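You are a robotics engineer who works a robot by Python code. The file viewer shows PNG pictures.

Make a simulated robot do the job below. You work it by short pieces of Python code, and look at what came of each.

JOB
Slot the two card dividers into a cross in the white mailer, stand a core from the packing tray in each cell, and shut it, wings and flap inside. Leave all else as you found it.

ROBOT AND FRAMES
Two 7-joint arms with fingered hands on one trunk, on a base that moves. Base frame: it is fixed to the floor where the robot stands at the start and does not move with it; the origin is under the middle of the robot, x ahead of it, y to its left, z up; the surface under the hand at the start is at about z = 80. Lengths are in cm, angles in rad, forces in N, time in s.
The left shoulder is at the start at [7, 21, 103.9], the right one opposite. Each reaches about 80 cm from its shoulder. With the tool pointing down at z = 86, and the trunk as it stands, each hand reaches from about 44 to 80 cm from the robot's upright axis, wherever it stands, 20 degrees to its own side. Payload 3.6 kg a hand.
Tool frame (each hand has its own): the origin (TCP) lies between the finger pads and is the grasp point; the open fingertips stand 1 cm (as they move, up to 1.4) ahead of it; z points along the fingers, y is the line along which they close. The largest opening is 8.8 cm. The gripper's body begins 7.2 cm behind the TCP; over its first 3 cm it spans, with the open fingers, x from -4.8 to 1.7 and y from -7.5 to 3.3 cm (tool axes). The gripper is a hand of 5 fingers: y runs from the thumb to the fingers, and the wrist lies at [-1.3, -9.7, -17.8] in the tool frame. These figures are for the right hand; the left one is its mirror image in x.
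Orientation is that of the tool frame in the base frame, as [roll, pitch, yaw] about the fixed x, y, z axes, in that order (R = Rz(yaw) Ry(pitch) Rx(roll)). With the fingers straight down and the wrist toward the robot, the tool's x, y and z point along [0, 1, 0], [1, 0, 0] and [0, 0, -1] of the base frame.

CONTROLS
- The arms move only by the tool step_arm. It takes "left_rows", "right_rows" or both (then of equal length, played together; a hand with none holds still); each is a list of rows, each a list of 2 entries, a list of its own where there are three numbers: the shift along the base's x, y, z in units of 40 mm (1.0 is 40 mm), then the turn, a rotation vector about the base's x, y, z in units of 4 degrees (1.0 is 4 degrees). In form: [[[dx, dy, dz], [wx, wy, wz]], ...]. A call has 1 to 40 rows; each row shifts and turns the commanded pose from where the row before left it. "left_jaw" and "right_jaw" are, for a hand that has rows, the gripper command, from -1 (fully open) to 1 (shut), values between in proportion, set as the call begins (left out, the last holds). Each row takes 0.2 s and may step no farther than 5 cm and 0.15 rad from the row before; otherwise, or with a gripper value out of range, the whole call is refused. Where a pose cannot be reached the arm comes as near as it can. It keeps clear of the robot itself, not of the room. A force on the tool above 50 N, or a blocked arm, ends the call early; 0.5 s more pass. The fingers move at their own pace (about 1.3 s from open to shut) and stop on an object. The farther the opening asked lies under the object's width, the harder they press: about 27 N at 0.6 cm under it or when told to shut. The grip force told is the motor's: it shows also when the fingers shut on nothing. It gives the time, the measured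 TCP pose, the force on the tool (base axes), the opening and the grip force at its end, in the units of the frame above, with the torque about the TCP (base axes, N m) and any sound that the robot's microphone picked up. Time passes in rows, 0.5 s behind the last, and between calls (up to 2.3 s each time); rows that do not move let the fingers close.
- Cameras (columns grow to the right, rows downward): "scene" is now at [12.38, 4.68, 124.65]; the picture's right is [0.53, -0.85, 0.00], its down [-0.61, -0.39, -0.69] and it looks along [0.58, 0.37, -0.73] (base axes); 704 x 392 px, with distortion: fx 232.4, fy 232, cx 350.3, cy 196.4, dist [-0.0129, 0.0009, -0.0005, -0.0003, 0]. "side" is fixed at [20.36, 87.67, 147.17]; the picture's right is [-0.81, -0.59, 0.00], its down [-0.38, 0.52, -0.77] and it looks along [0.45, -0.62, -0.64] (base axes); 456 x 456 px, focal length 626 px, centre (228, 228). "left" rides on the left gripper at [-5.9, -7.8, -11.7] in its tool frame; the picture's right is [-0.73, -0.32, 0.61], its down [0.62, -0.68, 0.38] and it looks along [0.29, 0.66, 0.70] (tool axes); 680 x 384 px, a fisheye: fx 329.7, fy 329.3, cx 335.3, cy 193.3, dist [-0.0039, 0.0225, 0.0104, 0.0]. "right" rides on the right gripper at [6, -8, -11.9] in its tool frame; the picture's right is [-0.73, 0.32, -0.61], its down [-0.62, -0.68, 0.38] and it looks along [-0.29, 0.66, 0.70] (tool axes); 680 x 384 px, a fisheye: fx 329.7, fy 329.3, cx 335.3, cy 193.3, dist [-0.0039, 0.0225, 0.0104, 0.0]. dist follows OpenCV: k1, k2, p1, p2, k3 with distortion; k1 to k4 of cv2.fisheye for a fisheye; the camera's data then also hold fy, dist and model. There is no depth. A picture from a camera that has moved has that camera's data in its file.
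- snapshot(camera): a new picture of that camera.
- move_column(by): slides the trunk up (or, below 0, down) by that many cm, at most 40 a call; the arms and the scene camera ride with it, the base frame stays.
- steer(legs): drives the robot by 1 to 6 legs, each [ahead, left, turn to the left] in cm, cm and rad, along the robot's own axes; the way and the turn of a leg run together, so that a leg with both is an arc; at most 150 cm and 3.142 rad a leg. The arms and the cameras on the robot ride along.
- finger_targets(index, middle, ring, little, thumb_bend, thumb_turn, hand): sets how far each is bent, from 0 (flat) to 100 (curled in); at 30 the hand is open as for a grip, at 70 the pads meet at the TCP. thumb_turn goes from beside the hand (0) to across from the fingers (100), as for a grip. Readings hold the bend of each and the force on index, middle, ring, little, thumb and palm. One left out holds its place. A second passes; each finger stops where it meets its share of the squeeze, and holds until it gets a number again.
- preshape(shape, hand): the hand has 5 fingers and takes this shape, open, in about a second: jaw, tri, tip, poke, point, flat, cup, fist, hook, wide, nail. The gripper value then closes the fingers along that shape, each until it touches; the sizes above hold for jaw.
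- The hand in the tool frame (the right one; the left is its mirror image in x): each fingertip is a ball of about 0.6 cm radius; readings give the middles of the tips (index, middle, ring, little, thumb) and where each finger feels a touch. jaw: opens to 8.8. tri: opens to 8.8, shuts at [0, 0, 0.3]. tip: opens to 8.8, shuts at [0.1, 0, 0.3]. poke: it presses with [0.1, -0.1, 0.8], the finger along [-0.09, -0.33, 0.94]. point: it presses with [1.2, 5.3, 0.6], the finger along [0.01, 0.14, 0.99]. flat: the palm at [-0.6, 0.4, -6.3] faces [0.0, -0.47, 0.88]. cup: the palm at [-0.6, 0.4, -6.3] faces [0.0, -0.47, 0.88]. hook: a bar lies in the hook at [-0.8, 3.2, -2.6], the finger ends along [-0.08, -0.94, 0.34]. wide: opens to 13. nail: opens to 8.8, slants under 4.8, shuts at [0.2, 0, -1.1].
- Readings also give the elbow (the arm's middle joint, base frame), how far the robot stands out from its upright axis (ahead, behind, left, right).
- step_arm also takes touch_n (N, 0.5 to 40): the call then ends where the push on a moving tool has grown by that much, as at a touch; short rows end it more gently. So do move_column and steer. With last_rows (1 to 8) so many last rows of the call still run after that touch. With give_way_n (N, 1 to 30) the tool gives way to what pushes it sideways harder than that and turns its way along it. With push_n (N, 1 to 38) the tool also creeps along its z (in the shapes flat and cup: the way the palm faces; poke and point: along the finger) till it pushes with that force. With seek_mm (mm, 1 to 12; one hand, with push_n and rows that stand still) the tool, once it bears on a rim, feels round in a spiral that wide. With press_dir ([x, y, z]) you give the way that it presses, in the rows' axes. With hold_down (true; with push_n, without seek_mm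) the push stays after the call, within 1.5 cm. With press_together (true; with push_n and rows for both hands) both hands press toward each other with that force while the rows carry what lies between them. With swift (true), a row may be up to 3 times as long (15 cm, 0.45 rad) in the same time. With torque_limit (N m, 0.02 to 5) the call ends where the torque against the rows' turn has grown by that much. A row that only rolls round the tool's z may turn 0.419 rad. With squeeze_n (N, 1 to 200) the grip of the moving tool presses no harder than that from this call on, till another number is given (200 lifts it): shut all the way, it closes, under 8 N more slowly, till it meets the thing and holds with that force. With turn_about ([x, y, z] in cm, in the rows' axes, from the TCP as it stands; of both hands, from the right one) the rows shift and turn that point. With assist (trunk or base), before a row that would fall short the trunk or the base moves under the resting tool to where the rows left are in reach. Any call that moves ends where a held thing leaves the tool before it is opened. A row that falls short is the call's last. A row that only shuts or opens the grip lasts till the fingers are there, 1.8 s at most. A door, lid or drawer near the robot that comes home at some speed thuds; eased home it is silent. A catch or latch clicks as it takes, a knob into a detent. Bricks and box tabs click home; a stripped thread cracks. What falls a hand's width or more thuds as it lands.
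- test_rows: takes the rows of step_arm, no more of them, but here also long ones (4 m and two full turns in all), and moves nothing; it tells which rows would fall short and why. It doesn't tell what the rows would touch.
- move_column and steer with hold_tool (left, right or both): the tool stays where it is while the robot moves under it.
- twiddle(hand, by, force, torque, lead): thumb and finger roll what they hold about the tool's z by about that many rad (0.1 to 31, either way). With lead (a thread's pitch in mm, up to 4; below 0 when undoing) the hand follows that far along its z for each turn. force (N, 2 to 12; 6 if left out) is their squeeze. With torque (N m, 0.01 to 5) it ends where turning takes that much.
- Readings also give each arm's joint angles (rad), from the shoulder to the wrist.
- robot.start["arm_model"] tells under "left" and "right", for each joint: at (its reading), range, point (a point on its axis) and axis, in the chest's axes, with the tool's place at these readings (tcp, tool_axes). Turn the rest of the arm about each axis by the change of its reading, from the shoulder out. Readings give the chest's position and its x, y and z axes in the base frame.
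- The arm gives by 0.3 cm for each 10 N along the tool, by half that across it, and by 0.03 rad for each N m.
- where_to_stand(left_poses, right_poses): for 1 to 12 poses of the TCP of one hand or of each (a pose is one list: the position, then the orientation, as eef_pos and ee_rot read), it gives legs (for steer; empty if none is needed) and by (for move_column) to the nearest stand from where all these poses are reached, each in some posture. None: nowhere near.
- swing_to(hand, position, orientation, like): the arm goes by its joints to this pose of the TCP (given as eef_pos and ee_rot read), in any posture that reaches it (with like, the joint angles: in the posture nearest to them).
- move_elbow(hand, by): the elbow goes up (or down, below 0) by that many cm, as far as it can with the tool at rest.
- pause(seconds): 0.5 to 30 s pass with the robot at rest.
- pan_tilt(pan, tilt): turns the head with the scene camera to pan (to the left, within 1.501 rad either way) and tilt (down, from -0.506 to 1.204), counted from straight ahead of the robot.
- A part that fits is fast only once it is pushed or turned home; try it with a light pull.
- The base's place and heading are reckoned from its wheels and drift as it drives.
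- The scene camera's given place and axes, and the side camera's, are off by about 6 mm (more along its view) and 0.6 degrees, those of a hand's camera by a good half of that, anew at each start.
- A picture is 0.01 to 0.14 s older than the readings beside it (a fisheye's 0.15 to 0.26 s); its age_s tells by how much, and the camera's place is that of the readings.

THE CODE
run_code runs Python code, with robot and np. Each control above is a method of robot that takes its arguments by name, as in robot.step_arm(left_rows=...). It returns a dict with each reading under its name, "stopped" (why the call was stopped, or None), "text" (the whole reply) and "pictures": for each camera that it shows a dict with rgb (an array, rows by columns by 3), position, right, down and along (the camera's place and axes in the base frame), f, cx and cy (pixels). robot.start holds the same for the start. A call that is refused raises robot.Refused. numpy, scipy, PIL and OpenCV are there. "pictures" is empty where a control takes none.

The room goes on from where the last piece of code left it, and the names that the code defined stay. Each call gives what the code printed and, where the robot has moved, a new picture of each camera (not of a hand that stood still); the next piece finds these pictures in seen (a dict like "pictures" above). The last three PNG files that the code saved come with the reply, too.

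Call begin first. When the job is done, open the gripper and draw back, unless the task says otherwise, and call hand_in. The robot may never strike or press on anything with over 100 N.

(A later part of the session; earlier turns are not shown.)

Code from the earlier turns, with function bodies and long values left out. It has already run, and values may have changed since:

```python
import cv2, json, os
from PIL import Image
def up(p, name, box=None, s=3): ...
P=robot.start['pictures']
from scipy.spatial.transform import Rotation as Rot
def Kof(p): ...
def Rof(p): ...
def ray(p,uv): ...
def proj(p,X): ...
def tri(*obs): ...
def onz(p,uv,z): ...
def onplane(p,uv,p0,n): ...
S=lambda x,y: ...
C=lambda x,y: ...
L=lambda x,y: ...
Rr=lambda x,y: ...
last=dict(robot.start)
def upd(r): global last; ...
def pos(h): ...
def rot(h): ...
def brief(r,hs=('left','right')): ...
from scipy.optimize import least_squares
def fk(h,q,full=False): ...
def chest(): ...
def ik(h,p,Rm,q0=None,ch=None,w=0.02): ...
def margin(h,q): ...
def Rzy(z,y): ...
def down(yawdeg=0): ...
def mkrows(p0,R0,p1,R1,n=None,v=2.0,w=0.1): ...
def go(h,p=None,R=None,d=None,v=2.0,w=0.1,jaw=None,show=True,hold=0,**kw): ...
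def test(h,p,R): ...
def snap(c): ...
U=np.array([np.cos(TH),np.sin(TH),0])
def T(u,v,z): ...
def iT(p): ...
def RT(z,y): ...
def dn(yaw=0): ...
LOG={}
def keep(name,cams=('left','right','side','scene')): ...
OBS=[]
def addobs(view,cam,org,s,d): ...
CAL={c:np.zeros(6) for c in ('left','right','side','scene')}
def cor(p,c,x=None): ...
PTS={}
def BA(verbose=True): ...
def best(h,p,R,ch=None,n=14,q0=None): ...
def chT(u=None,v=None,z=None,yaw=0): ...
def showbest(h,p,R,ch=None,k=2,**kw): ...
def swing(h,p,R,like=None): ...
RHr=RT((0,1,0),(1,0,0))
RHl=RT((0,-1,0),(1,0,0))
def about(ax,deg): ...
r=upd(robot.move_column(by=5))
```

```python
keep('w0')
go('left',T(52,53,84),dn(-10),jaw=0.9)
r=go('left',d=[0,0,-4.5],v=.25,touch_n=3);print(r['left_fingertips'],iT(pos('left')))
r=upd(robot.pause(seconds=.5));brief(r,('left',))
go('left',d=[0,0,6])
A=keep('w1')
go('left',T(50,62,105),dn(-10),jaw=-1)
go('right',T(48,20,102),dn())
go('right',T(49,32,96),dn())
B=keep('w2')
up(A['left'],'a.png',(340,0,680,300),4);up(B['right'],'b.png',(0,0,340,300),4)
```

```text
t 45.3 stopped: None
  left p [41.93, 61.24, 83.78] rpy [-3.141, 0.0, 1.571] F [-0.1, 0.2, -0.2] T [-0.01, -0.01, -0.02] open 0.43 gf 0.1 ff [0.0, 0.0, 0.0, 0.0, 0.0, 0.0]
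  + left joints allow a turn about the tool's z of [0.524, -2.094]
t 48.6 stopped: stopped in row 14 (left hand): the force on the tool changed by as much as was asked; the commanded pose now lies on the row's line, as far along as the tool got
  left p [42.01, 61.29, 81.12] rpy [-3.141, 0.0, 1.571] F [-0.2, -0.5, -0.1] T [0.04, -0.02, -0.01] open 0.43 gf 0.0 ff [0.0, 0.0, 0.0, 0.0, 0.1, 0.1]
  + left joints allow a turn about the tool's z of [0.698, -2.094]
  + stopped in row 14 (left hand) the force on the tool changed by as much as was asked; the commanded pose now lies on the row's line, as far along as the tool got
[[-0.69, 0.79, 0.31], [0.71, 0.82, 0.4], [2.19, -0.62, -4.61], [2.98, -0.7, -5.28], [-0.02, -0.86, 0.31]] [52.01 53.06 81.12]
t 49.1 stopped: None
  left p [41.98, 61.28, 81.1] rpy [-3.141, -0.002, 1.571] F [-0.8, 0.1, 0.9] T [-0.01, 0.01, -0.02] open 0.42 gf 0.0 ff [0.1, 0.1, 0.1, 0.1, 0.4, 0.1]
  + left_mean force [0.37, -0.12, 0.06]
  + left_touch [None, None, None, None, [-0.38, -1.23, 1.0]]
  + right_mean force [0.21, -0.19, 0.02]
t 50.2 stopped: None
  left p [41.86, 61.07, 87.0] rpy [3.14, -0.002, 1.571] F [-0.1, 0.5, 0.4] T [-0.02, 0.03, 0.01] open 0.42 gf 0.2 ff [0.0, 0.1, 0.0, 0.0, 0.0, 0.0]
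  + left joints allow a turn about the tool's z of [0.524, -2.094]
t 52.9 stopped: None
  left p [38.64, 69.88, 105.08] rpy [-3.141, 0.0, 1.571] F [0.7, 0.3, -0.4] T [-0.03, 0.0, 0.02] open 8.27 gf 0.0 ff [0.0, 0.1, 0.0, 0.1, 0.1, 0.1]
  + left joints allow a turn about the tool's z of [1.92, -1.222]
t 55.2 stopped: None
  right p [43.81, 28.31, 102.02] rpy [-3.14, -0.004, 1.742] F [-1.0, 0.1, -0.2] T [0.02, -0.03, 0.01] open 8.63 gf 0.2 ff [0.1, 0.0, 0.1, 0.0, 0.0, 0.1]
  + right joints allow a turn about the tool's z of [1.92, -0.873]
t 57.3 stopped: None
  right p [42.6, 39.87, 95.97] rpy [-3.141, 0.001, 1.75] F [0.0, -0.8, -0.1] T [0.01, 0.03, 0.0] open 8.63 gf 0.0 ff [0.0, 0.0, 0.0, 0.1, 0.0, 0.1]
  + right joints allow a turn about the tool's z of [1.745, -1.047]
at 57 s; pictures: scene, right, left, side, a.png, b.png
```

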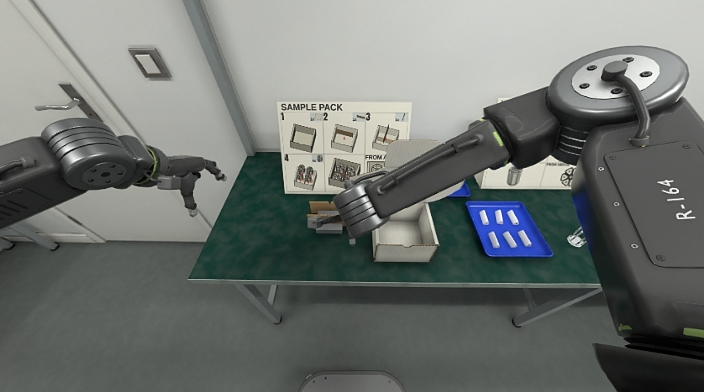

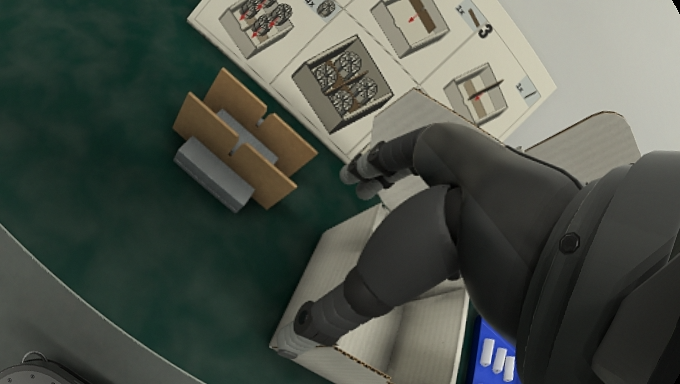

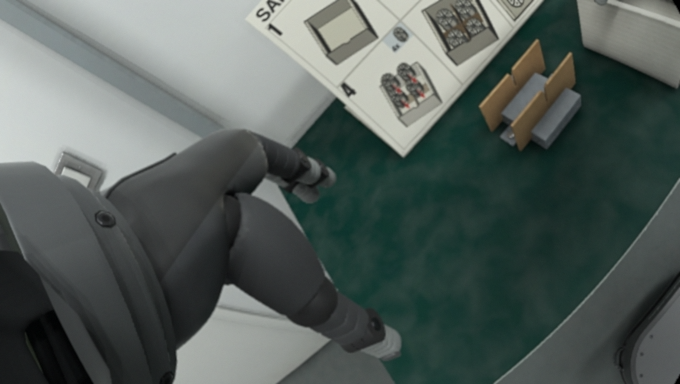

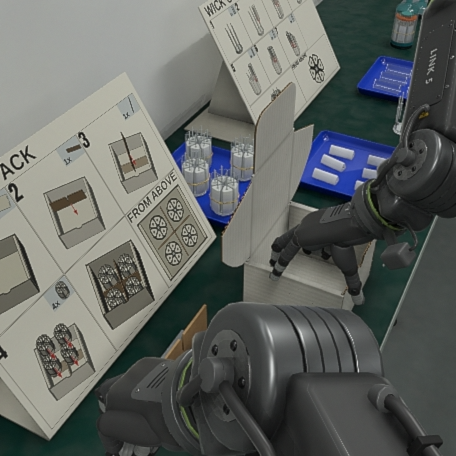

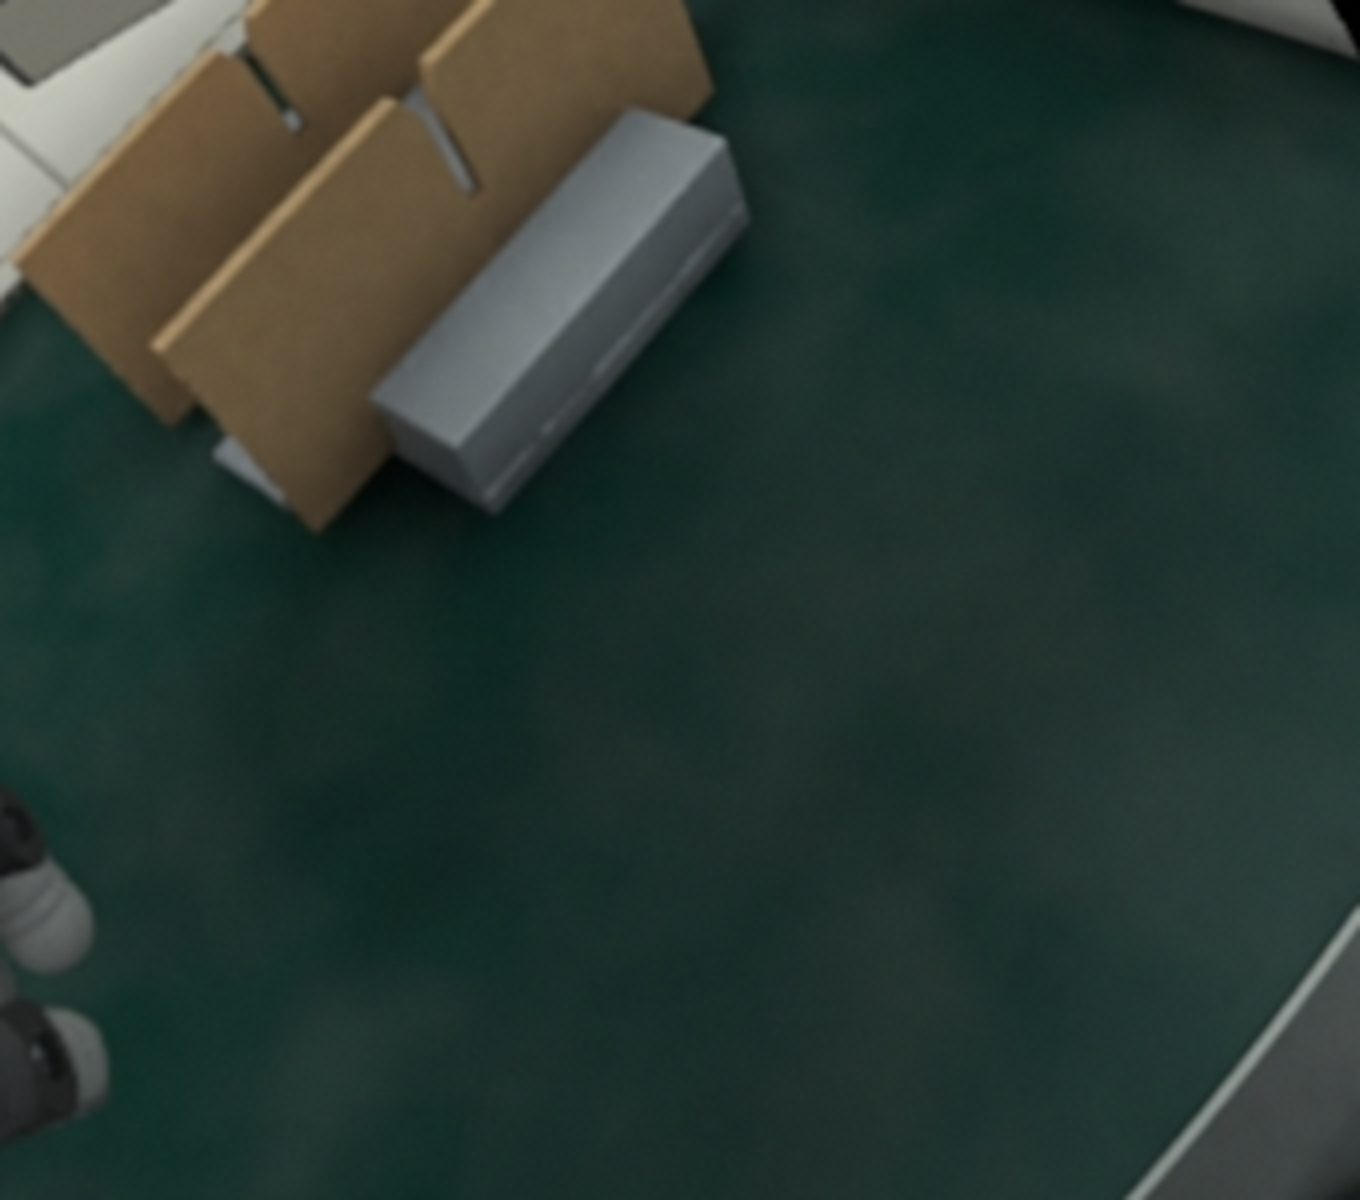

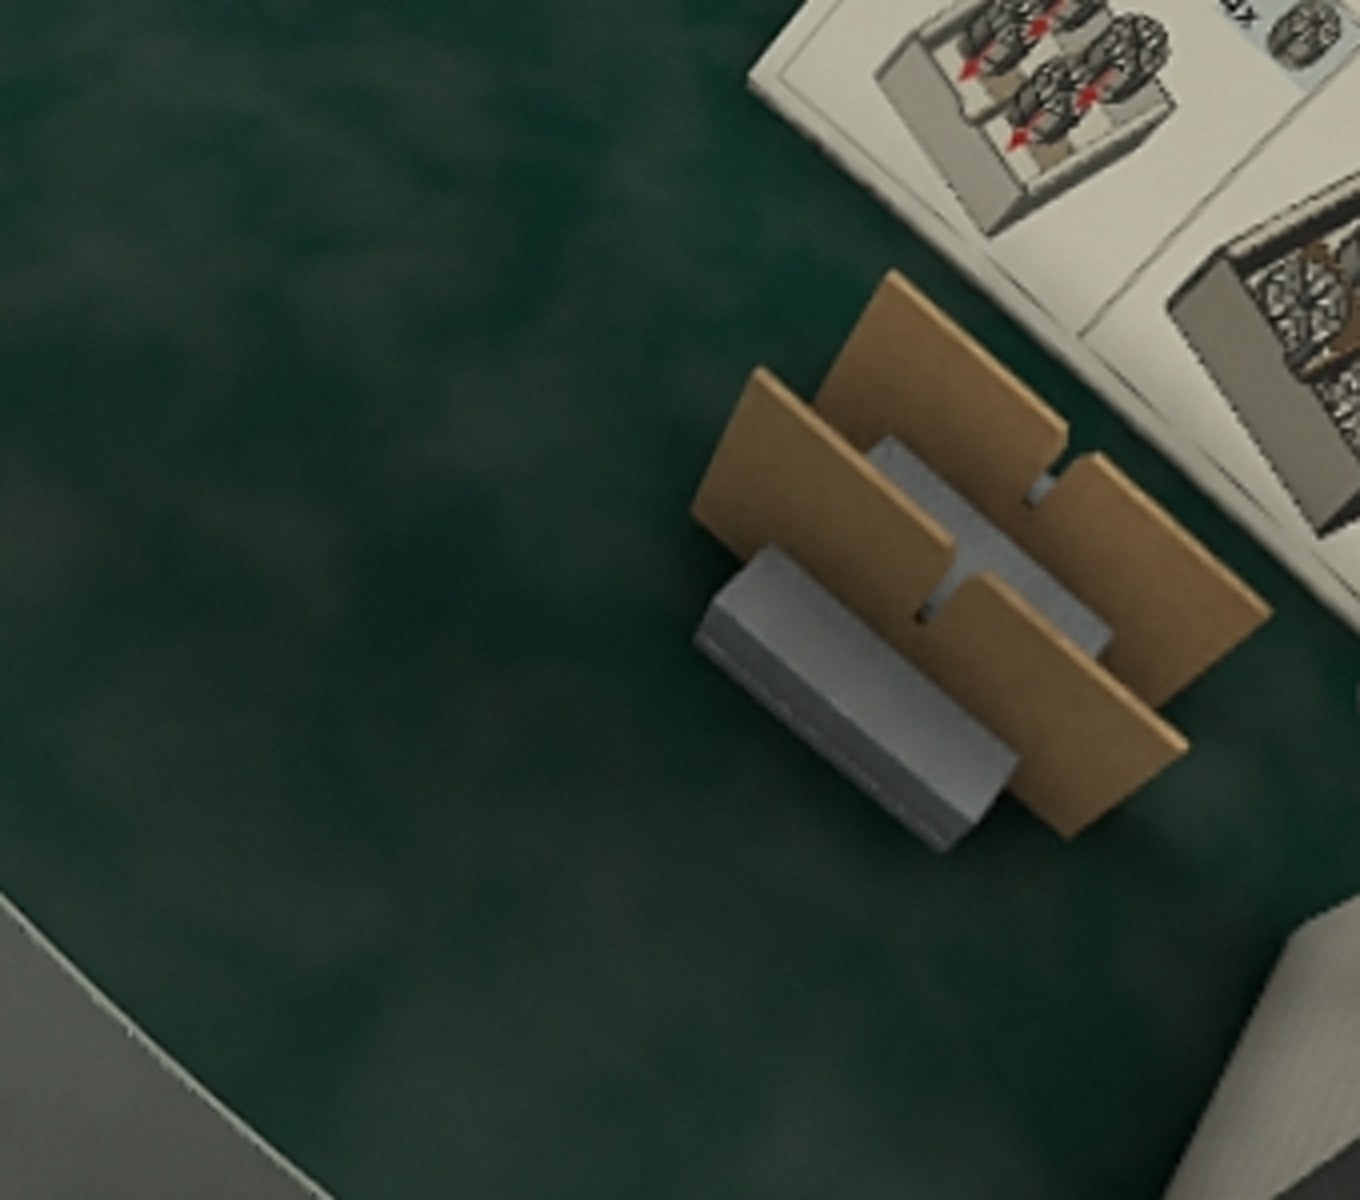

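```python
addobs('w1','left',(340,0),4,dict(F_TL=(157,346),F_SL=(387,102),F_SR=(424,64),F_BL=(318,533),B_TL=(17,263),B_SL=(217,55),B_SR=(251,16),B_BL=(171,426),kL=(457,446),kR=(725,139),kLb=(494,514),kRb=(749,217),F_BR=(714,91)))
addobs('w2','right',(0,0),4,dict(F_TL=(760,369),F_TR=(1186,744),F_SL=(949,543),F_SR=(983,575),F_BL=(692,512),F_BR=(1067,839),B_TL=(894,271),B_TR=(1270,611),B_SL=(1063,426),B_SR=(1096,455),kL=(711,598),kR=(976,823),kLb=(694,638),kRb=(943,853),bBLb=(1291,936)))
addobs('v1','left',(340,0),4,dict(F_BR=(909,341),kLb=(610,764),kRb=(916,494)))
addobs('v2','left',(340,0),4,dict(kLb=(603,781),kRb=(646,462)))
ZC={'bBLb':80.05,'bFLb':80.05,'kLb':80.05,'kRb':80.05}
EP='w';DR={}
def corv(vw,c,x=None,dr=None):
    p=cor(LOG[vw]['pics'][c],c,x)
    if c!='side' and vw[0]!=EP:
        dr=DR[vw[0]] if dr is None else dr
        R=Rot.from_euler('z',dr[2]).as_matrix();c0=np.array([0,25,0.])
        p['position']=R@(p['position']-c0)+c0+[dr[0],dr[1],0]
        for k in ('right','down','along'): p[k]=R@p[k]
    return p
def BA(verbose=True,only=None):
    names=sorted({o[2] for o in OBS if sum(1 for o2 in OBS if o2[2]==o[2])>=2})
    obs=[o for o in OBS if o[2] in names]
    cams=list(CAL); views=sorted({(o[0],o[1]) for o in obs}); eps=sorted({v[0][0] for v in views if v[1]!='side'}-{EP})
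    X0=[tri(*[(LOG[o[0]]['pics'][o[1]],o[3]) for o in obs if o[2]==n])[0] for n in names]
    sig={'left':[.35]*3+[.006]*3,'right':[.35]*3+[.006]*3,'side':[1.]*3+[.015]*3,'scene':[.6]*3+[.01]*3}
    sv=np.array([.05]*3+[.002]*3)
    nc=6*len(cams);nv=6*len(views);ne=3*len(eps);n0=nc+nv+ne
    grp=[([names.index(o[2]) for o in obs if (o[0],o[1])==v],np.array([o[3] for o in obs if (o[0],o[1])==v])) for v in views]
    def f(x):
        res=[];Xs=x[n0:].reshape(-1,3)
        for j,(vw,c) in enumerate(views):
            i=cams.index(c);dr=x[nc+nv+3*eps.index(vw[0]):][:3] if vw[0] in eps else None
            p=corv(vw,c,x[6*i:6*i+6]+x[nc+6*j:nc+6*j+6],dr)
            res.append(((proj(p,Xs[grp[j][0]])-grp[j][1])/.6).ravel())
            res.append(x[nc+6*j:nc+6*j+6]/sv)
        for i,c in enumerate(cams): res.append(x[6*i:6*i+6]/sig[c])
        for i in range(len(eps)): res.append(x[nc+nv+3*i:][:3]/[.4,.4,.008])
        res.append([(Xs[names.index(n),2]-z)/.07 for n,z in ZC.items() if n in names])
        return np.concatenate(res)
    s=least_squares(f,np.r_[np.zeros(n0),np.ravel(X0)],loss='soft_l1',f_scale=2,x_scale='jac')
    for i,c in enumerate(cams): CAL[c]=s.x[6*i:6*i+6]
    for i,e in enumerate(eps): DR[e]=s.x[nc+nv+3*i:][:3]
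    cov=np.linalg.inv(s.jac.T@s.jac);sd=np.sqrt(np.diag(cov))
    for j,n in enumerate(names): PTS[n]=s.x[n0+3*j:n0+3*j+3]
    if verbose:
        print('rms',np.sqrt(np.mean(s.fun**2)),{e:(d[:2],np.degrees(d[2])) for e,d in DR.items()})
        for i,c in enumerate(cams): print(c,CAL[c][:3],np.degrees(CAL[c][3:]),'sd',sd[6*i:6*i+3])
        for j,n in enumerate(names):
            if only is None or n.startswith(only): print(n,iT(PTS[n]),sd[n0+3*j:n0+3*j+3])
BA()
```

```text
rms 0.6291945766285425 {'v': (array([0.11, 0.11]), np.float64(0.06821691554856113))}
left [-0.   -0.1  -0.69] [ 0.15  0.02 -0.1 ] sd [0.12 0.13 0.17]
right [-0.29 -0.02  0.05] [0.19 0.01 0.26] sd [0.21 0.18 0.2 ]
side [-0.73 -0.03  0.68] [ 0.1  -0.33  0.22] sd [0.54 0.56 0.51]
scene [ 0. -0. -0.] [-0. -0. -0.] sd [0.6 0.6 0.6]
B_BL [63.84 44.98 80.57] [0.16 0.13 0.15]
B_SL [63.69 39.32 86.11] [0.16 0.13 0.11]
B_SR [63.75 38.3  86.04] [0.16 0.14 0.1 ]
B_TL [63.86 44.96 86.06] [0.15 0.13 0.11]
B_TR [63.59 32.68 86.16] [0.17 0.15 0.11]
F_BL [58.9  45.03 80.43] [0.13 0.12 0.11]
F_BR [58.51 32.7  80.68] [0.18 0.15 0.16]
F_SL [58.83 39.4  86.08] [0.14 0.13 0.1 ]
F_SR [58.8  38.41 86.1 ] [0.14 0.13 0.1 ]
F_TL [58.96 45.04 86.05] [0.13 0.12 0.11]
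F_TR [58.67 32.73 86.17] [0.15 0.15 0.1 ]
bBLb [61.11 25.81 80.05] [0.19 0.18 0.06]
bFLb [47.19 25.95 80.03] [0.16 0.17 0.07]
kL [56.35 42.78 82.16] [0.13 0.12 0.1 ]
kLb [56.45 42.8  80.04] [0.13 0.12 0.06]
kR [56.32 34.95 82.1 ] [0.14 0.14 0.1 ]
kRb [56.34 34.94 80.07] [0.14 0.14 0.06]
scr [61.44 43.82 80.37] [0.21 0.17 0.35]
at 57 s; pictures: none, as the robot has not moved
```

```python
def fine(h,p,R,tol=.06,n=3,**kw):
    for i in range(n):
        e=np.linalg.norm(np.array(p)-pos(h));a=(R*rot(h).inv()).magnitude()
        if e<tol and a<.004: break
        r=go(h,p,R,show=False,**kw)
        if r['stopped']: print(r['stopped']);break
    print(h,'at',iT(pos(h)),'err',iT(pos(h)-p),'ang',np.degrees((R*rot(h).inv()).as_rotvec()))
def tool(h,x): return pos(h)+rot(h).apply(x)
def mark(p,c,X,name,box=None,s=4,lines=()):
    q=cor(p,c);im=p['rgb']
    if box is None: box=(0,0,im.shape[1],im.shape[0])
    im=cv2.resize(im[box[1]:box[3],box[0]:box[2]],None,fx=s,fy=s,interpolation=cv2.INTER_CUBIC).copy()
    f=lambda X:((proj(q,X)-box[:2]+.5)*s-.5)
    if len(X):
        for uv in f(X): cv2.circle(im,tuple(int(round(a)) for a in uv),4,(255,0,0),1,cv2.LINE_AA)
    for a,b in lines:
        cv2.polylines(im,[np.round(f(np.linspace(a,b,12))).astype(np.int32)],False,(255,0,255),1,cv2.LINE_AA)
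    Image.fromarray(im).save(name)
go('right',T(56,41.7,92),dn(-1.35),jaw=0.3)
go('right',T(58.88,41.7,88.3),dn(-1.35),v=1)
fine('right',T(58.88,41.7,88.3),dn(-1.35))
A=keep('w3');print(last['right_fingertips'],last['right_joint angles'])
mark(A['right'],'right',[PTS[k] for k in PTS if k[0] in 'FB']+[tool('right',x) for x in last['right_fingertips']],'a.png',(150,84,490,384),4)
```

```text
t 59.3 stopped: None
  right p [47.94, 50.63, 92.15] rpy [3.136, 0.003, 1.72] F [0.9, 0.3, 0.2] T [0.02, 0.02, -0.01] open 2.91 gf 0.0 ff [0.1, 0.0, 0.0, 0.1, 0.1, 0.0]
  + right joints allow a turn about the tool's z of [0.873, -1.047]
t 60.7 stopped: None
  right p [50.89, 51.31, 88.11] rpy [-3.139, -0.001, 1.722] F [-0.2, -0.1, -0.8] T [0.0, 0.0, 0.04] open 2.96 gf 0.0 ff [0.0, 0.0, 0.0, 0.0, 0.1, 0.0]
  + right joints allow a turn about the tool's z of [0.698, -0.873]
right at [58.77 41.71 88.35] err [-0.11  0.01  0.05] ang [-0.03 -0.16 -0.01]
[[0.67, 2.09, 0.38], [-0.71, 2.21, 0.32], [-2.05, -0.57, -4.75], [-3.11, -0.68, -5.15], [-0.01, -2.11, 0.26]] [1.454, -0.021, -1.927, 1.347, 0.833, -1.189, 1.688]
at 63 s; pictures: scene, right, side, a.png
```

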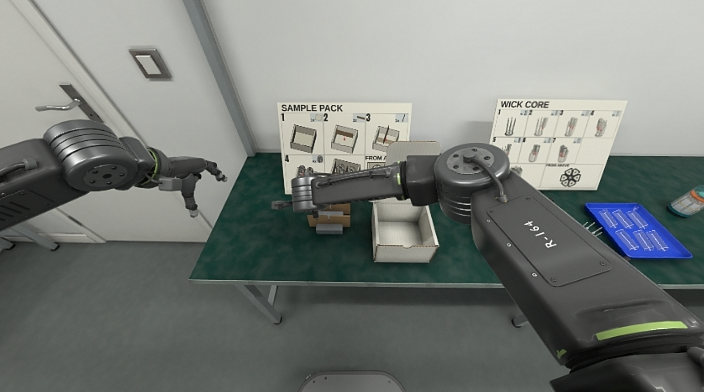

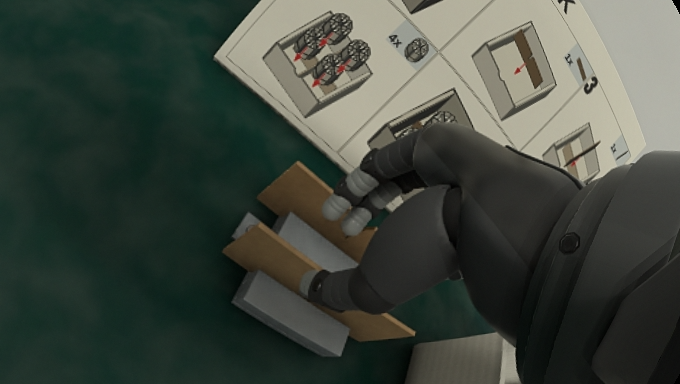

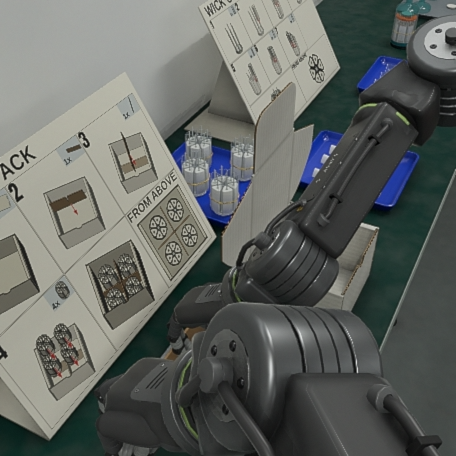

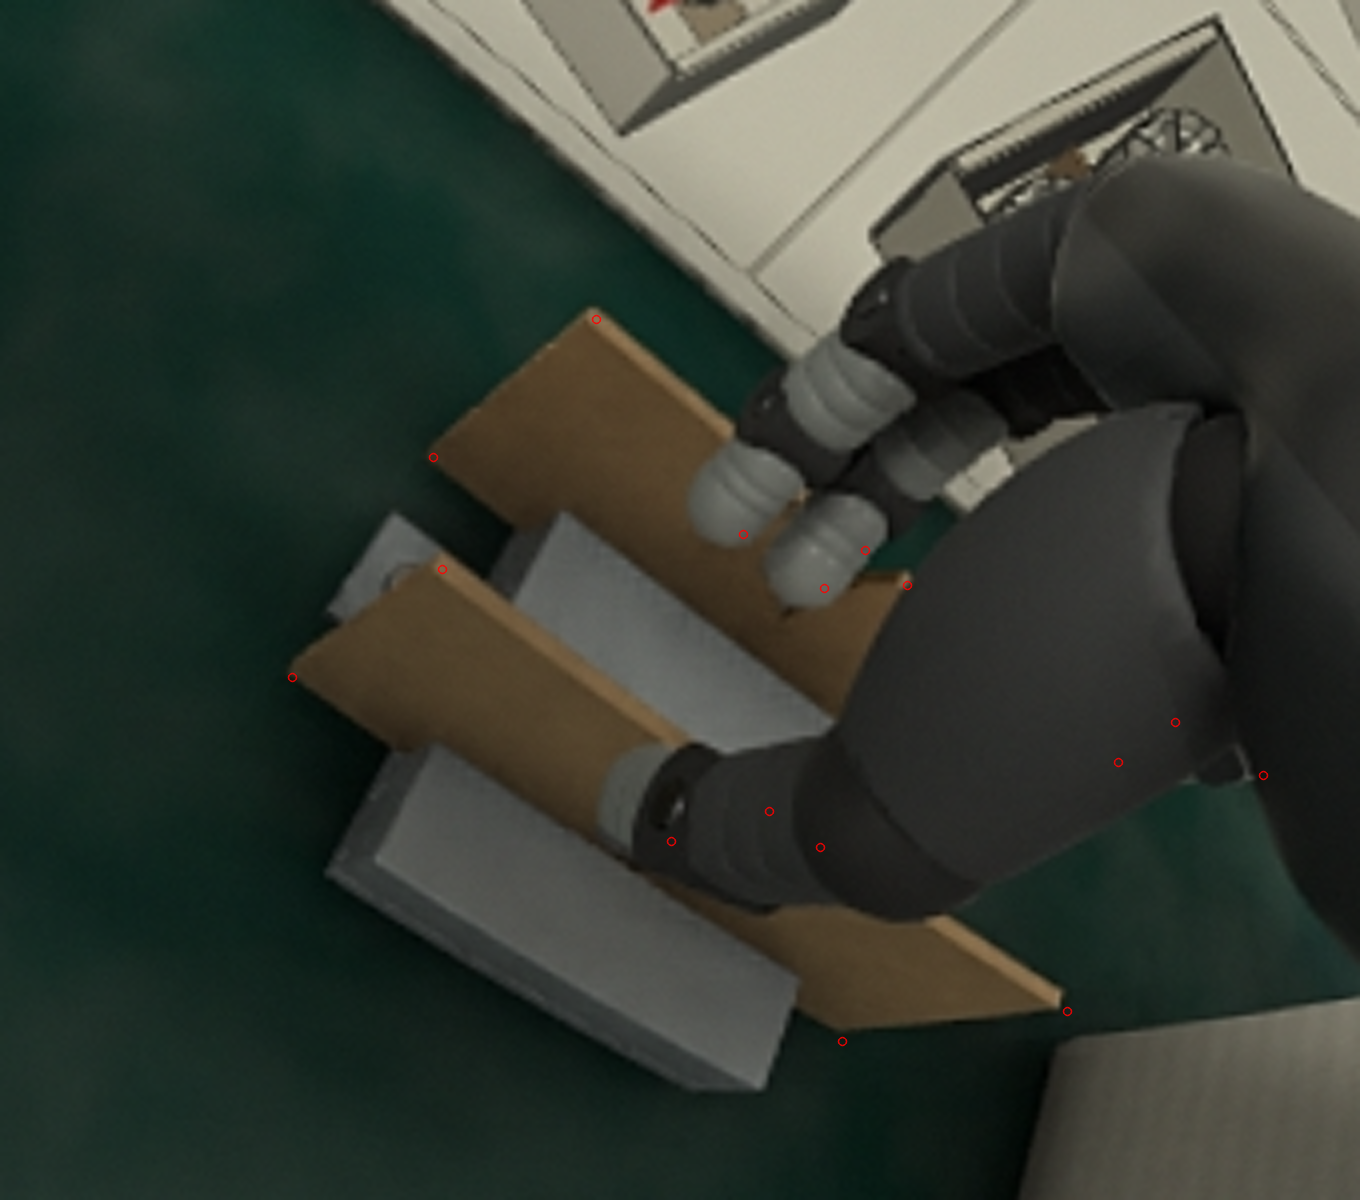

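```python
def tipsW(vw,h):
    st=LOG[vw]['st'];return np.array(st[h+'_eef_pos'])+Rot.from_euler('xyz',st[h+'_ee_rot']).apply(st[h+'_fingertips'])
mark(LOG['w1']['pics']['left'],'left',tipsW('w1','left'),'a.png',(290,180,410,300),8)
mark(LOG['w3']['pics']['right'],'right',tipsW('w3','right'),'b.png',(280,180,400,320),8)
for vw,h in (('w1','left'),('w3','right'),('w2','right'),('v1','left')):
    st=LOG[vw]['st'];p=LOG[vw]['pics'][h];R=Rot.from_euler('xyz',st[h+'_ee_rot'])
    print(vw,R.inv().apply(p['position']-np.array(st[h+'_eef_pos'])),R.inv().apply(Rof(p)).ravel())
```

```text
w1 [ -5.86  -7.8  -11.6 ] [-0.73 -0.32  0.61  0.62 -0.68  0.38  0.29  0.66  0.7 ]
w3 [  6.12  -8.02 -11.95] [-0.73  0.32 -0.61 -0.62 -0.68  0.38 -0.29  0.66  0.7 ]
w2 [  6.03  -8.05 -11.84] [-0.73  0.32 -0.61 -0.62 -0.68  0.38 -0.29  0.66  0.69]
v1 [ -6.06  -7.83 -11.46] [-0.73 -0.32  0.61  0.62 -0.68  0.38  0.29  0.66  0.7 ]
at 63 s; pictures: a.png, b.png
```

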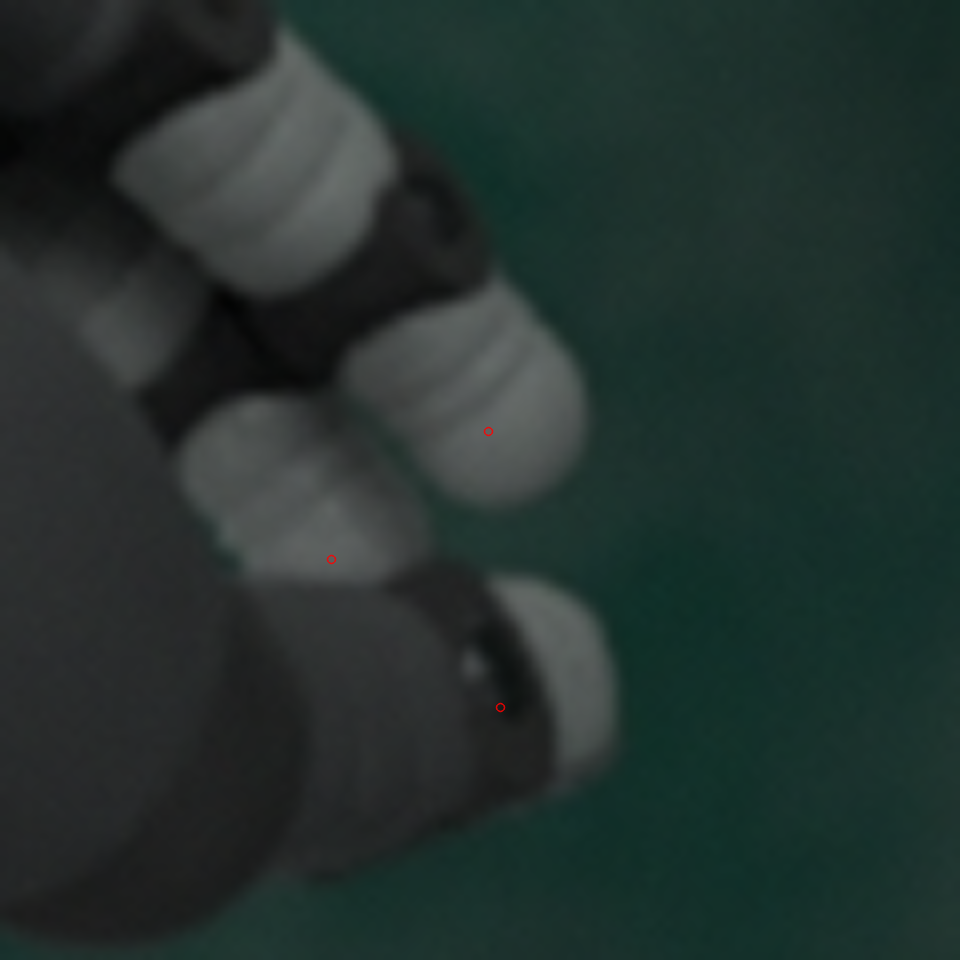

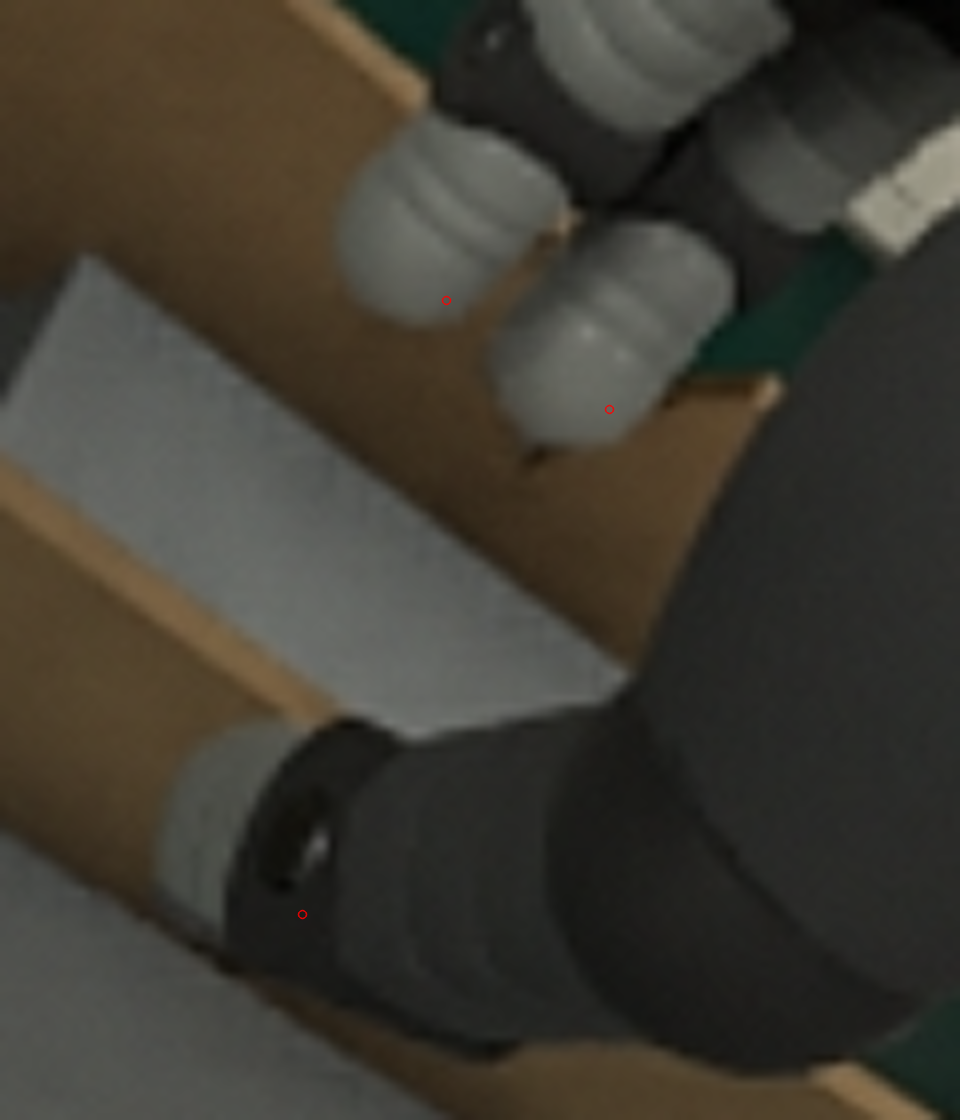

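```python
addobs('w3','right',(150,84),4,dict(F_TL=(440,557),F_TR=(1061,998),F_BL=(287,668),F_BR=(843,1029),B_TL=(594,312),B_BL=(430,452),B_SR=(906,578),kL=(375,860),kLb=(326,875),kR=(765,1088),bBLb=(1057,1042)))
# camera mount in the tool frame, averaged over the logged views
MNT={}
for h in ('left','right'):
    ts=[];Rs=[]
    for vw,Lg in LOG.items():
        if 'st' in Lg and h in Lg['pics']:
            st=Lg['st'];p=Lg['pics'][h];R=Rot.from_euler('xyz',st[h+'_ee_rot'])
            ts.append(R.inv().apply(p['position']-np.array(st[h+'_eef_pos'])));Rs.append(R.inv().apply(Rof(p)))
    MNT[h]=dict(P[h]);MNT[h]['position']=np.mean(ts,0);MNT[h]['right'],MNT[h]['down'],MNT[h]['along']=np.mean(Rs,0)
    print(h,np.mean(ts,0),np.std(ts,0))
def px(org,s,x,y): return np.array([(x+.5)/s-.5+org[0],(y+.5)/s-.5+org[1]])
TIPO=[('left',LOG['w1']['st']['left_fingertips'][0],px((290,180),8,495,415)),
      ('right',LOG['w3']['st']['right_fingertips'][0],px((280,180),8,430,232)),
      ('right',LOG['w3']['st']['right_fingertips'][1],px((280,180),8,585,352))]
ROFF=np.zeros(3)
def BA(verbose=True,only=None,sroff=.15):
    global ROFF
    names=sorted({o[2] for o in OBS if sum(1 for o2 in OBS if o2[2]==o[2])>=2})
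    obs=[o for o in OBS if o[2] in names]
    cams=list(CAL); views=sorted({(o[0],o[1]) for o in obs}); eps=sorted({v[0][0] for v in views if v[1]!='side'}-{EP})
    X0=[tri(*[(LOG[o[0]]['pics'][o[1]],o[3]) for o in obs if o[2]==n])[0] for n in names]
    sig={'left':[.35]*3+[.006]*3,'right':[.35]*3+[.006]*3,'side':[1.]*3+[.015]*3,'scene':[.6]*3+[.01]*3}
    sv=np.array([.06]*3+[.002]*3)
    nc=6*len(cams);nv=6*len(views);ne=3*len(eps);n0=nc+nv+ne+3
    grp=[([names.index(o[2]) for o in obs if (o[0],o[1])==v],np.array([o[3] for o in obs if (o[0],o[1])==v])) for v in views]
    def f(x):
        res=[];Xs=x[n0:].reshape(-1,3);ro=x[n0-3:n0]
        for j,(vw,c) in enumerate(views):
            i=cams.index(c);dr=x[nc+nv+3*eps.index(vw[0]):][:3] if vw[0] in eps else None
            p=corv(vw,c,x[6*i:6*i+6]+x[nc+6*j:nc+6*j+6],dr)
            if c=='right': p['position']=p['position']+ro
            res.append(((proj(p,Xs[grp[j][0]])-grp[j][1])/.6).ravel())
            res.append(x[nc+6*j:nc+6*j+6]/sv)
        for i,c in enumerate(cams): res.append(x[6*i:6*i+6]/sig[c])
        for i in range(len(eps)): res.append(x[nc+nv+3*i:][:3]/[.4,.4,.008])
        res.append([(Xs[names.index(n),2]-z)/.07 for n,z in ZC.items() if n in names])
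        res.append(ro/sroff)
        for h,X,uv in TIPO:
            i=cams.index(h);res.append((proj(cor(MNT[h],h,x[6*i:6*i+6]),X)[0]-uv)/1.5)
        return np.concatenate(res)
    s=least_squares(f,np.r_[np.zeros(n0),np.ravel(X0)],loss='soft_l1',f_scale=2,x_scale='jac')
    for i,c in enumerate(cams): CAL[c]=s.x[6*i:6*i+6]
    for i,e in enumerate(eps): DR[e]=s.x[nc+nv+3*i:][:3]
    ROFF=s.x[n0-3:n0]
    cov=np.linalg.inv(s.jac.T@s.jac);sd=np.sqrt(np.diag(cov))
    for j,n in enumerate(names): PTS[n]=s.x[n0+3*j:n0+3*j+3]
    if verbose:
        print('rms',np.sqrt(np.mean(s.fun**2)),{e:(d[:2],np.degrees(d[2])) for e,d in DR.items()},'ROFF',iT(ROFF),'tipres',s.fun[-2*len(TIPO):])
        for i,c in enumerate(cams): print(c,CAL[c][:3],np.degrees(CAL[c][3:]),'sd',sd[6*i:6*i+3])
        for j,n in enumerate(names):
            if only is None or n.startswith(only): print(n,iT(PTS[n]),sd[n0+3*j:n0+3*j+3])
BA(only=('F','B'))
```

```text
left [ -5.93  -7.81 -11.53] [0.08 0.08 0.13]
right [  6.05  -8.09 -11.77] [0.09 0.07 0.1 ]
rms 0.6347520812861591 {'v': (array([0.11, 0.05]), np.float64(0.08043887003616312))} ROFF [0.04 0.17 0.01] tipres [-0.66  0.73 -0.22  0.67  0.44 -0.11]
left [-0.12 -0.04 -0.89] [ 0.11  0.03 -0.13] sd [0.08 0.09 0.14]
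right [-0.12  0.2  -0.23] [ 0.15 -0.14  0.15] sd [0.08 0.08 0.18]
side [-0.76 -0.12  0.14] [ 0.06 -0.36  0.18] sd [0.54 0.55 0.43]
scene [ 0. -0. -0.] [-0. -0. -0.] sd [0.6 0.6 0.6]
B_BL [63.9  44.98 80.56] [0.13 0.11 0.14]
B_SL [63.76 39.28 86.15] [0.13 0.12 0.09]
B_SR [63.8  38.24 86.11] [0.13 0.12 0.09]
B_TL [63.93 44.96 86.11] [0.12 0.11 0.09]
B_TR [63.65 32.58 86.21] [0.13 0.13 0.09]
F_BL [58.91 45.05 80.43] [0.11 0.1  0.11]
F_BR [58.56 32.56 80.65] [0.14 0.14 0.12]
F_SL [58.85 39.36 86.11] [0.11 0.11 0.08]
F_SR [58.82 38.36 86.14] [0.12 0.12 0.08]
F_TL [58.98 45.05 86.09] [0.11 0.1  0.09]
F_TR [58.7  32.63 86.19] [0.12 0.13 0.09]
at 63 s; pictures: none, as the robot has not moved
```

```python
go('right',T(58.9,41.6,85.15),dn(-1.35),v=.8,touch_n=4)
r=go('right',d=[0,0,0],jaw=1,squeeze_n=10,hold=8)
print(r['right_fingertips'],r.get('right_touch'))
A=keep('w4',('right','side'));up(A['right'],'a.png',(150,84,490,384),4)
```

```text
t 64.3 stopped: None
  right p [50.89, 51.18, 85.04] rpy [3.137, 0.002, 1.719] F [-0.3, -0.4, -0.1] T [0.02, -0.02, -0.02] open 2.96 gf 0.2 ff [0.1, 0.1, 0.1, 0.0, 0.0, 0.1]
  + right joints allow a turn about the tool's z of [0.698, -0.873]
t 67.1 stopped: None
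  right p [50.86, 51.18, 85.03] rpy [3.135, 0.003, 1.721] F [-0.4, -0.2, 0.2] T [0.04, -0.02, -0.02] open 0.02 gf 10.0 ff [5.3, 4.0, 0.1, 0.0, 9.3, 0.0]
  + left_mean force [0.11, 0.1, -0.07]
  + right_mean force [0.06, 0.07, 0.18]
  + right_touch [[0.8, -0.11, 0.34], [-0.8, -0.11, 0.26], None, None, [-0.06, -0.48, 0.15]]
  + right joints allow a turn about the tool's z of [0.698, -0.873]
[[0.87, 0.29, 0.35], [-0.81, 0.32, 0.24], [-2.18, -0.55, -5.44], [-3.11, -0.58, -5.8], [-0.02, -0.85, 0.24]] [[0.8, -0.11, 0.34], [-0.8, -0.11, 0.26], None, None, [-0.06, -0.48, 0.15]]
at 67 s; pictures: scene, right, side, a.png
```

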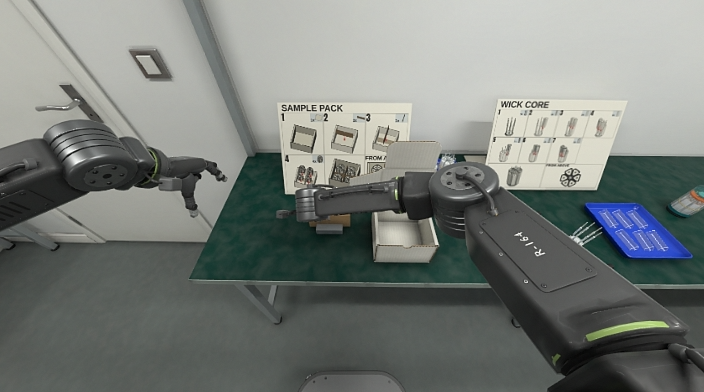

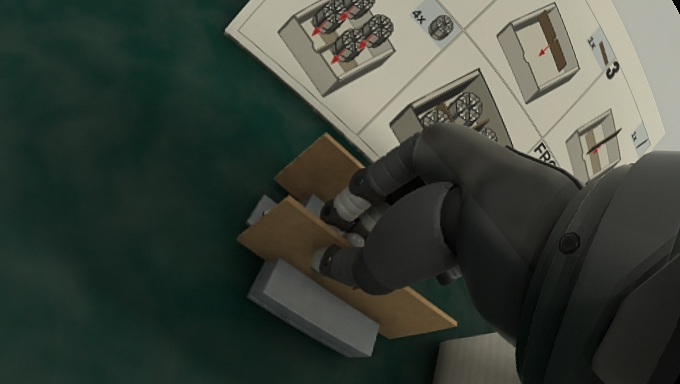

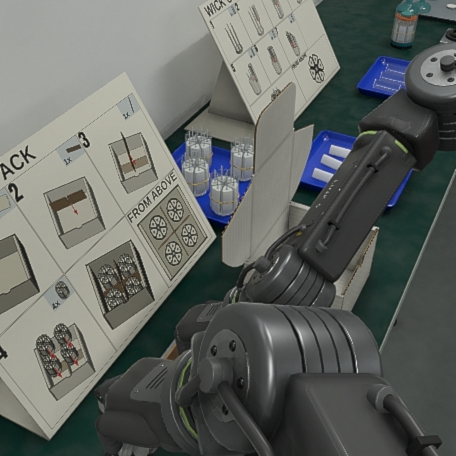

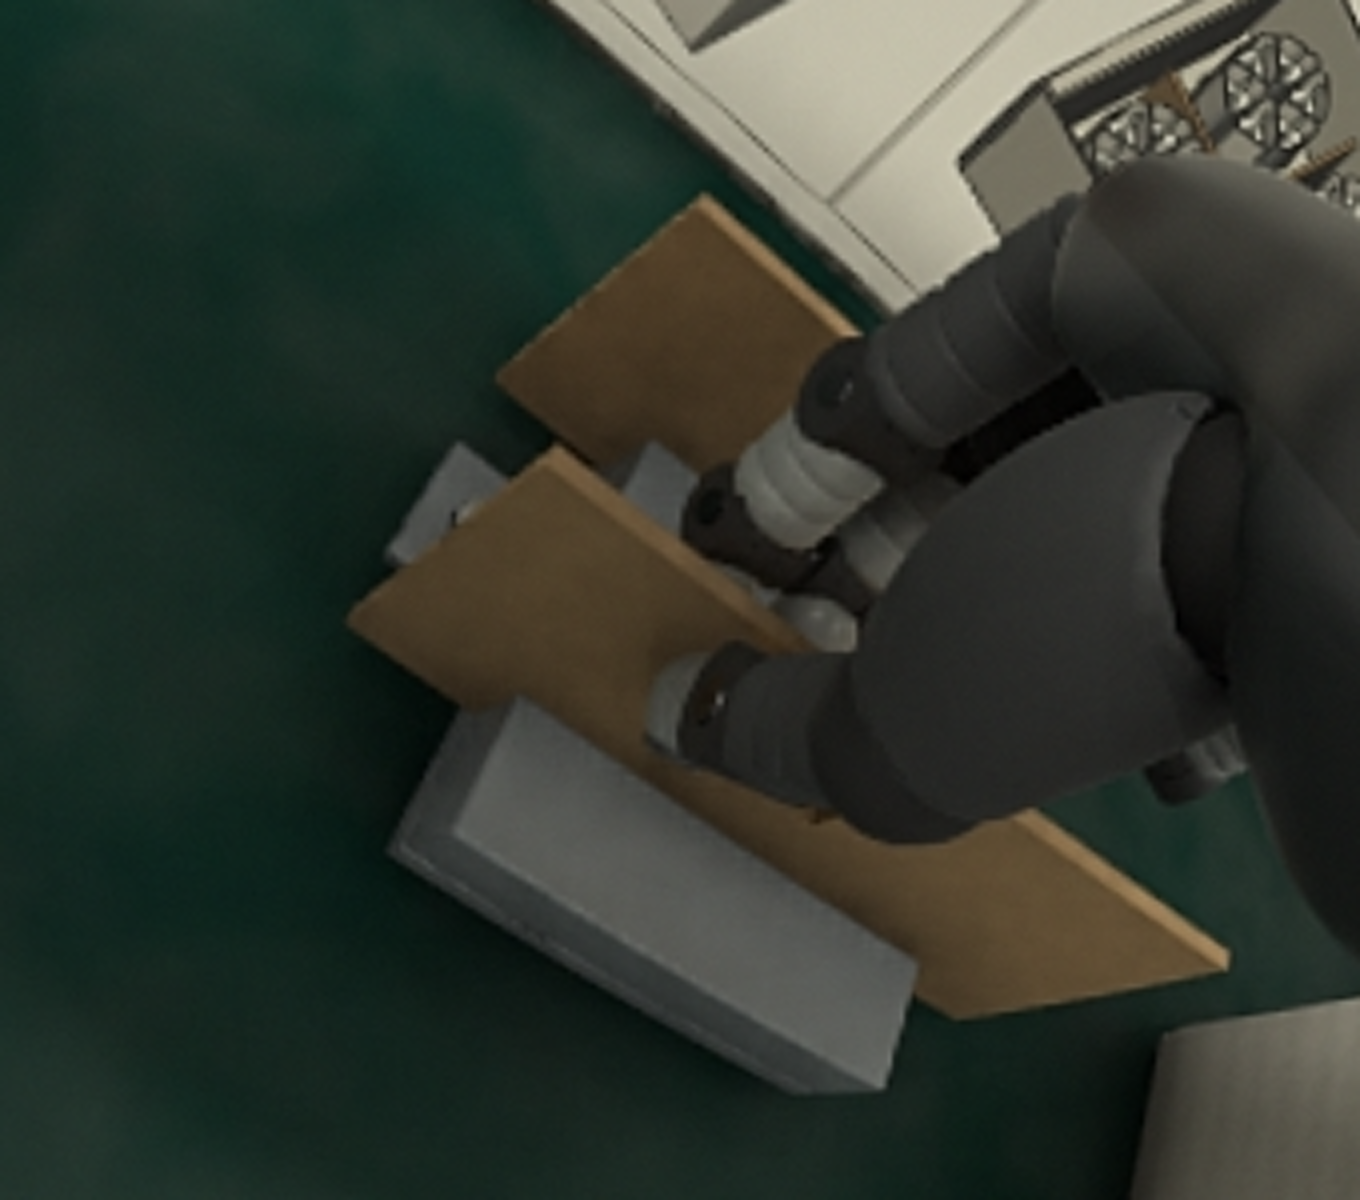

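```python
r=go('right',d=[0,0,2.5],v=.5)
r=go('right',d=[0,0,6],v=1.5)
print(r['right_fingertips'],r.get('right_touch'))
go('right',T(52,38,98),dn(-1.35))
A=keep('w5');up(A['right'],'a.png',(150,84,490,384),4)
print('handover');showbest('right',T(52,35,104),RHr,k=3,q0=last['right_joint angles']);showbest('left',T(52,39,104),RHl,k=3,q0=last['left_joint angles'])
print(last['right_joint angles'],last['left_joint angles'])
```

```text
t 68.5 stopped: None
  right p [50.87, 51.34, 87.65] rpy [3.135, 0.001, 1.721] F [0.6, -1.4, 0.6] T [-0.01, -0.02, 0.01] open 0.02 gf 10.1 ff [5.0, 4.4, 0.0, 0.0, 9.3, 0.0]
  + right_touch [[0.84, -0.11, 0.29], [-0.87, -0.05, 0.31], None, None, [-0.03, -0.41, 0.2]]
  + right joints allow a turn about the tool's z of [0.698, -0.873]
t 69.9 stopped: None
  right p [50.85, 51.34, 93.61] rpy [3.135, 0.001, 1.721] F [-0.1, -0.3, 0.4] T [-0.03, -0.01, -0.02] open 0.02 gf 9.7 ff [5.3, 4.6, 0.0, 0.1, 9.8, 0.1]
  + right_touch [[0.67, -0.13, 0.23], [-0.75, 0.0, 0.32], None, None, [-0.09, -0.27, 0.18]]
  + right joints allow a turn about the tool's z of [0.698, -2.094]
[[0.68, 0.27, 0.33], [-0.77, 0.4, 0.25], [-2.08, -0.49, -5.54], [-3.15, -0.48, -5.86], [-0.18, -0.71, 0.23]] [[0.67, -0.13, 0.23], [-0.75, 0.0, 0.32], None, None, [-0.09, -0.27, 0.18]]
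t 71.5 stopped: None
  right p [44.63, 46.41, 98.03] rpy [3.141, 0.005, 1.725] F [-0.4, -0.4, 0.0] T [0.0, 0.02, 0.06] open 0.02 gf 9.7 ff [5.0, 4.7, 0.0, 0.1, 9.9, 0.1]
  + right_touch [[0.71, -0.09, 0.3], [-0.98, 0.02, 0.32], None, None, [-0.06, -0.33, 0.15]]
  + right joints allow a turn about the tool's z of [1.047, -1.047]
handover
   m 0.49 [ 0.6   0.72 -1.03  2.03 -0.02 -0.18  2.46] elbow [ 26.29  -7.23 101.23]
   m 0.49 [ 0.48  0.65 -0.87  2.03  0.52 -0.22  1.84] elbow [24.54 -5.69 98.72]
   m 0.49 [ 0.91  0.8  -1.41  2.03  2.31  0.3   0.3 ] elbow [ 29.84  -8.95 106.79]
   m 0.47 [ 1.1   1.08 -1.63  2.04 -1.67 -0.33 -1.89] elbow [ 26.06  78.89 112.92]
   m 0.47 [ 0.11  0.54 -0.26  2.04 -1.62  0.57 -2.41] elbow [16.7  68.35 94.58]
   m 0.47 [ 0.52  0.99 -0.92  2.04  0.05  0.06  2.5 ] elbow [ 21.87  77.56 105.39]
[1.852, 0.113, -2.002, 1.852, 1.068, -1.269, 1.918] [1.95, 1.44, -1.892, 2.217, 1.243, -1.063, 0.698]
at 72 s; pictures: scene, right, side, a.png
```

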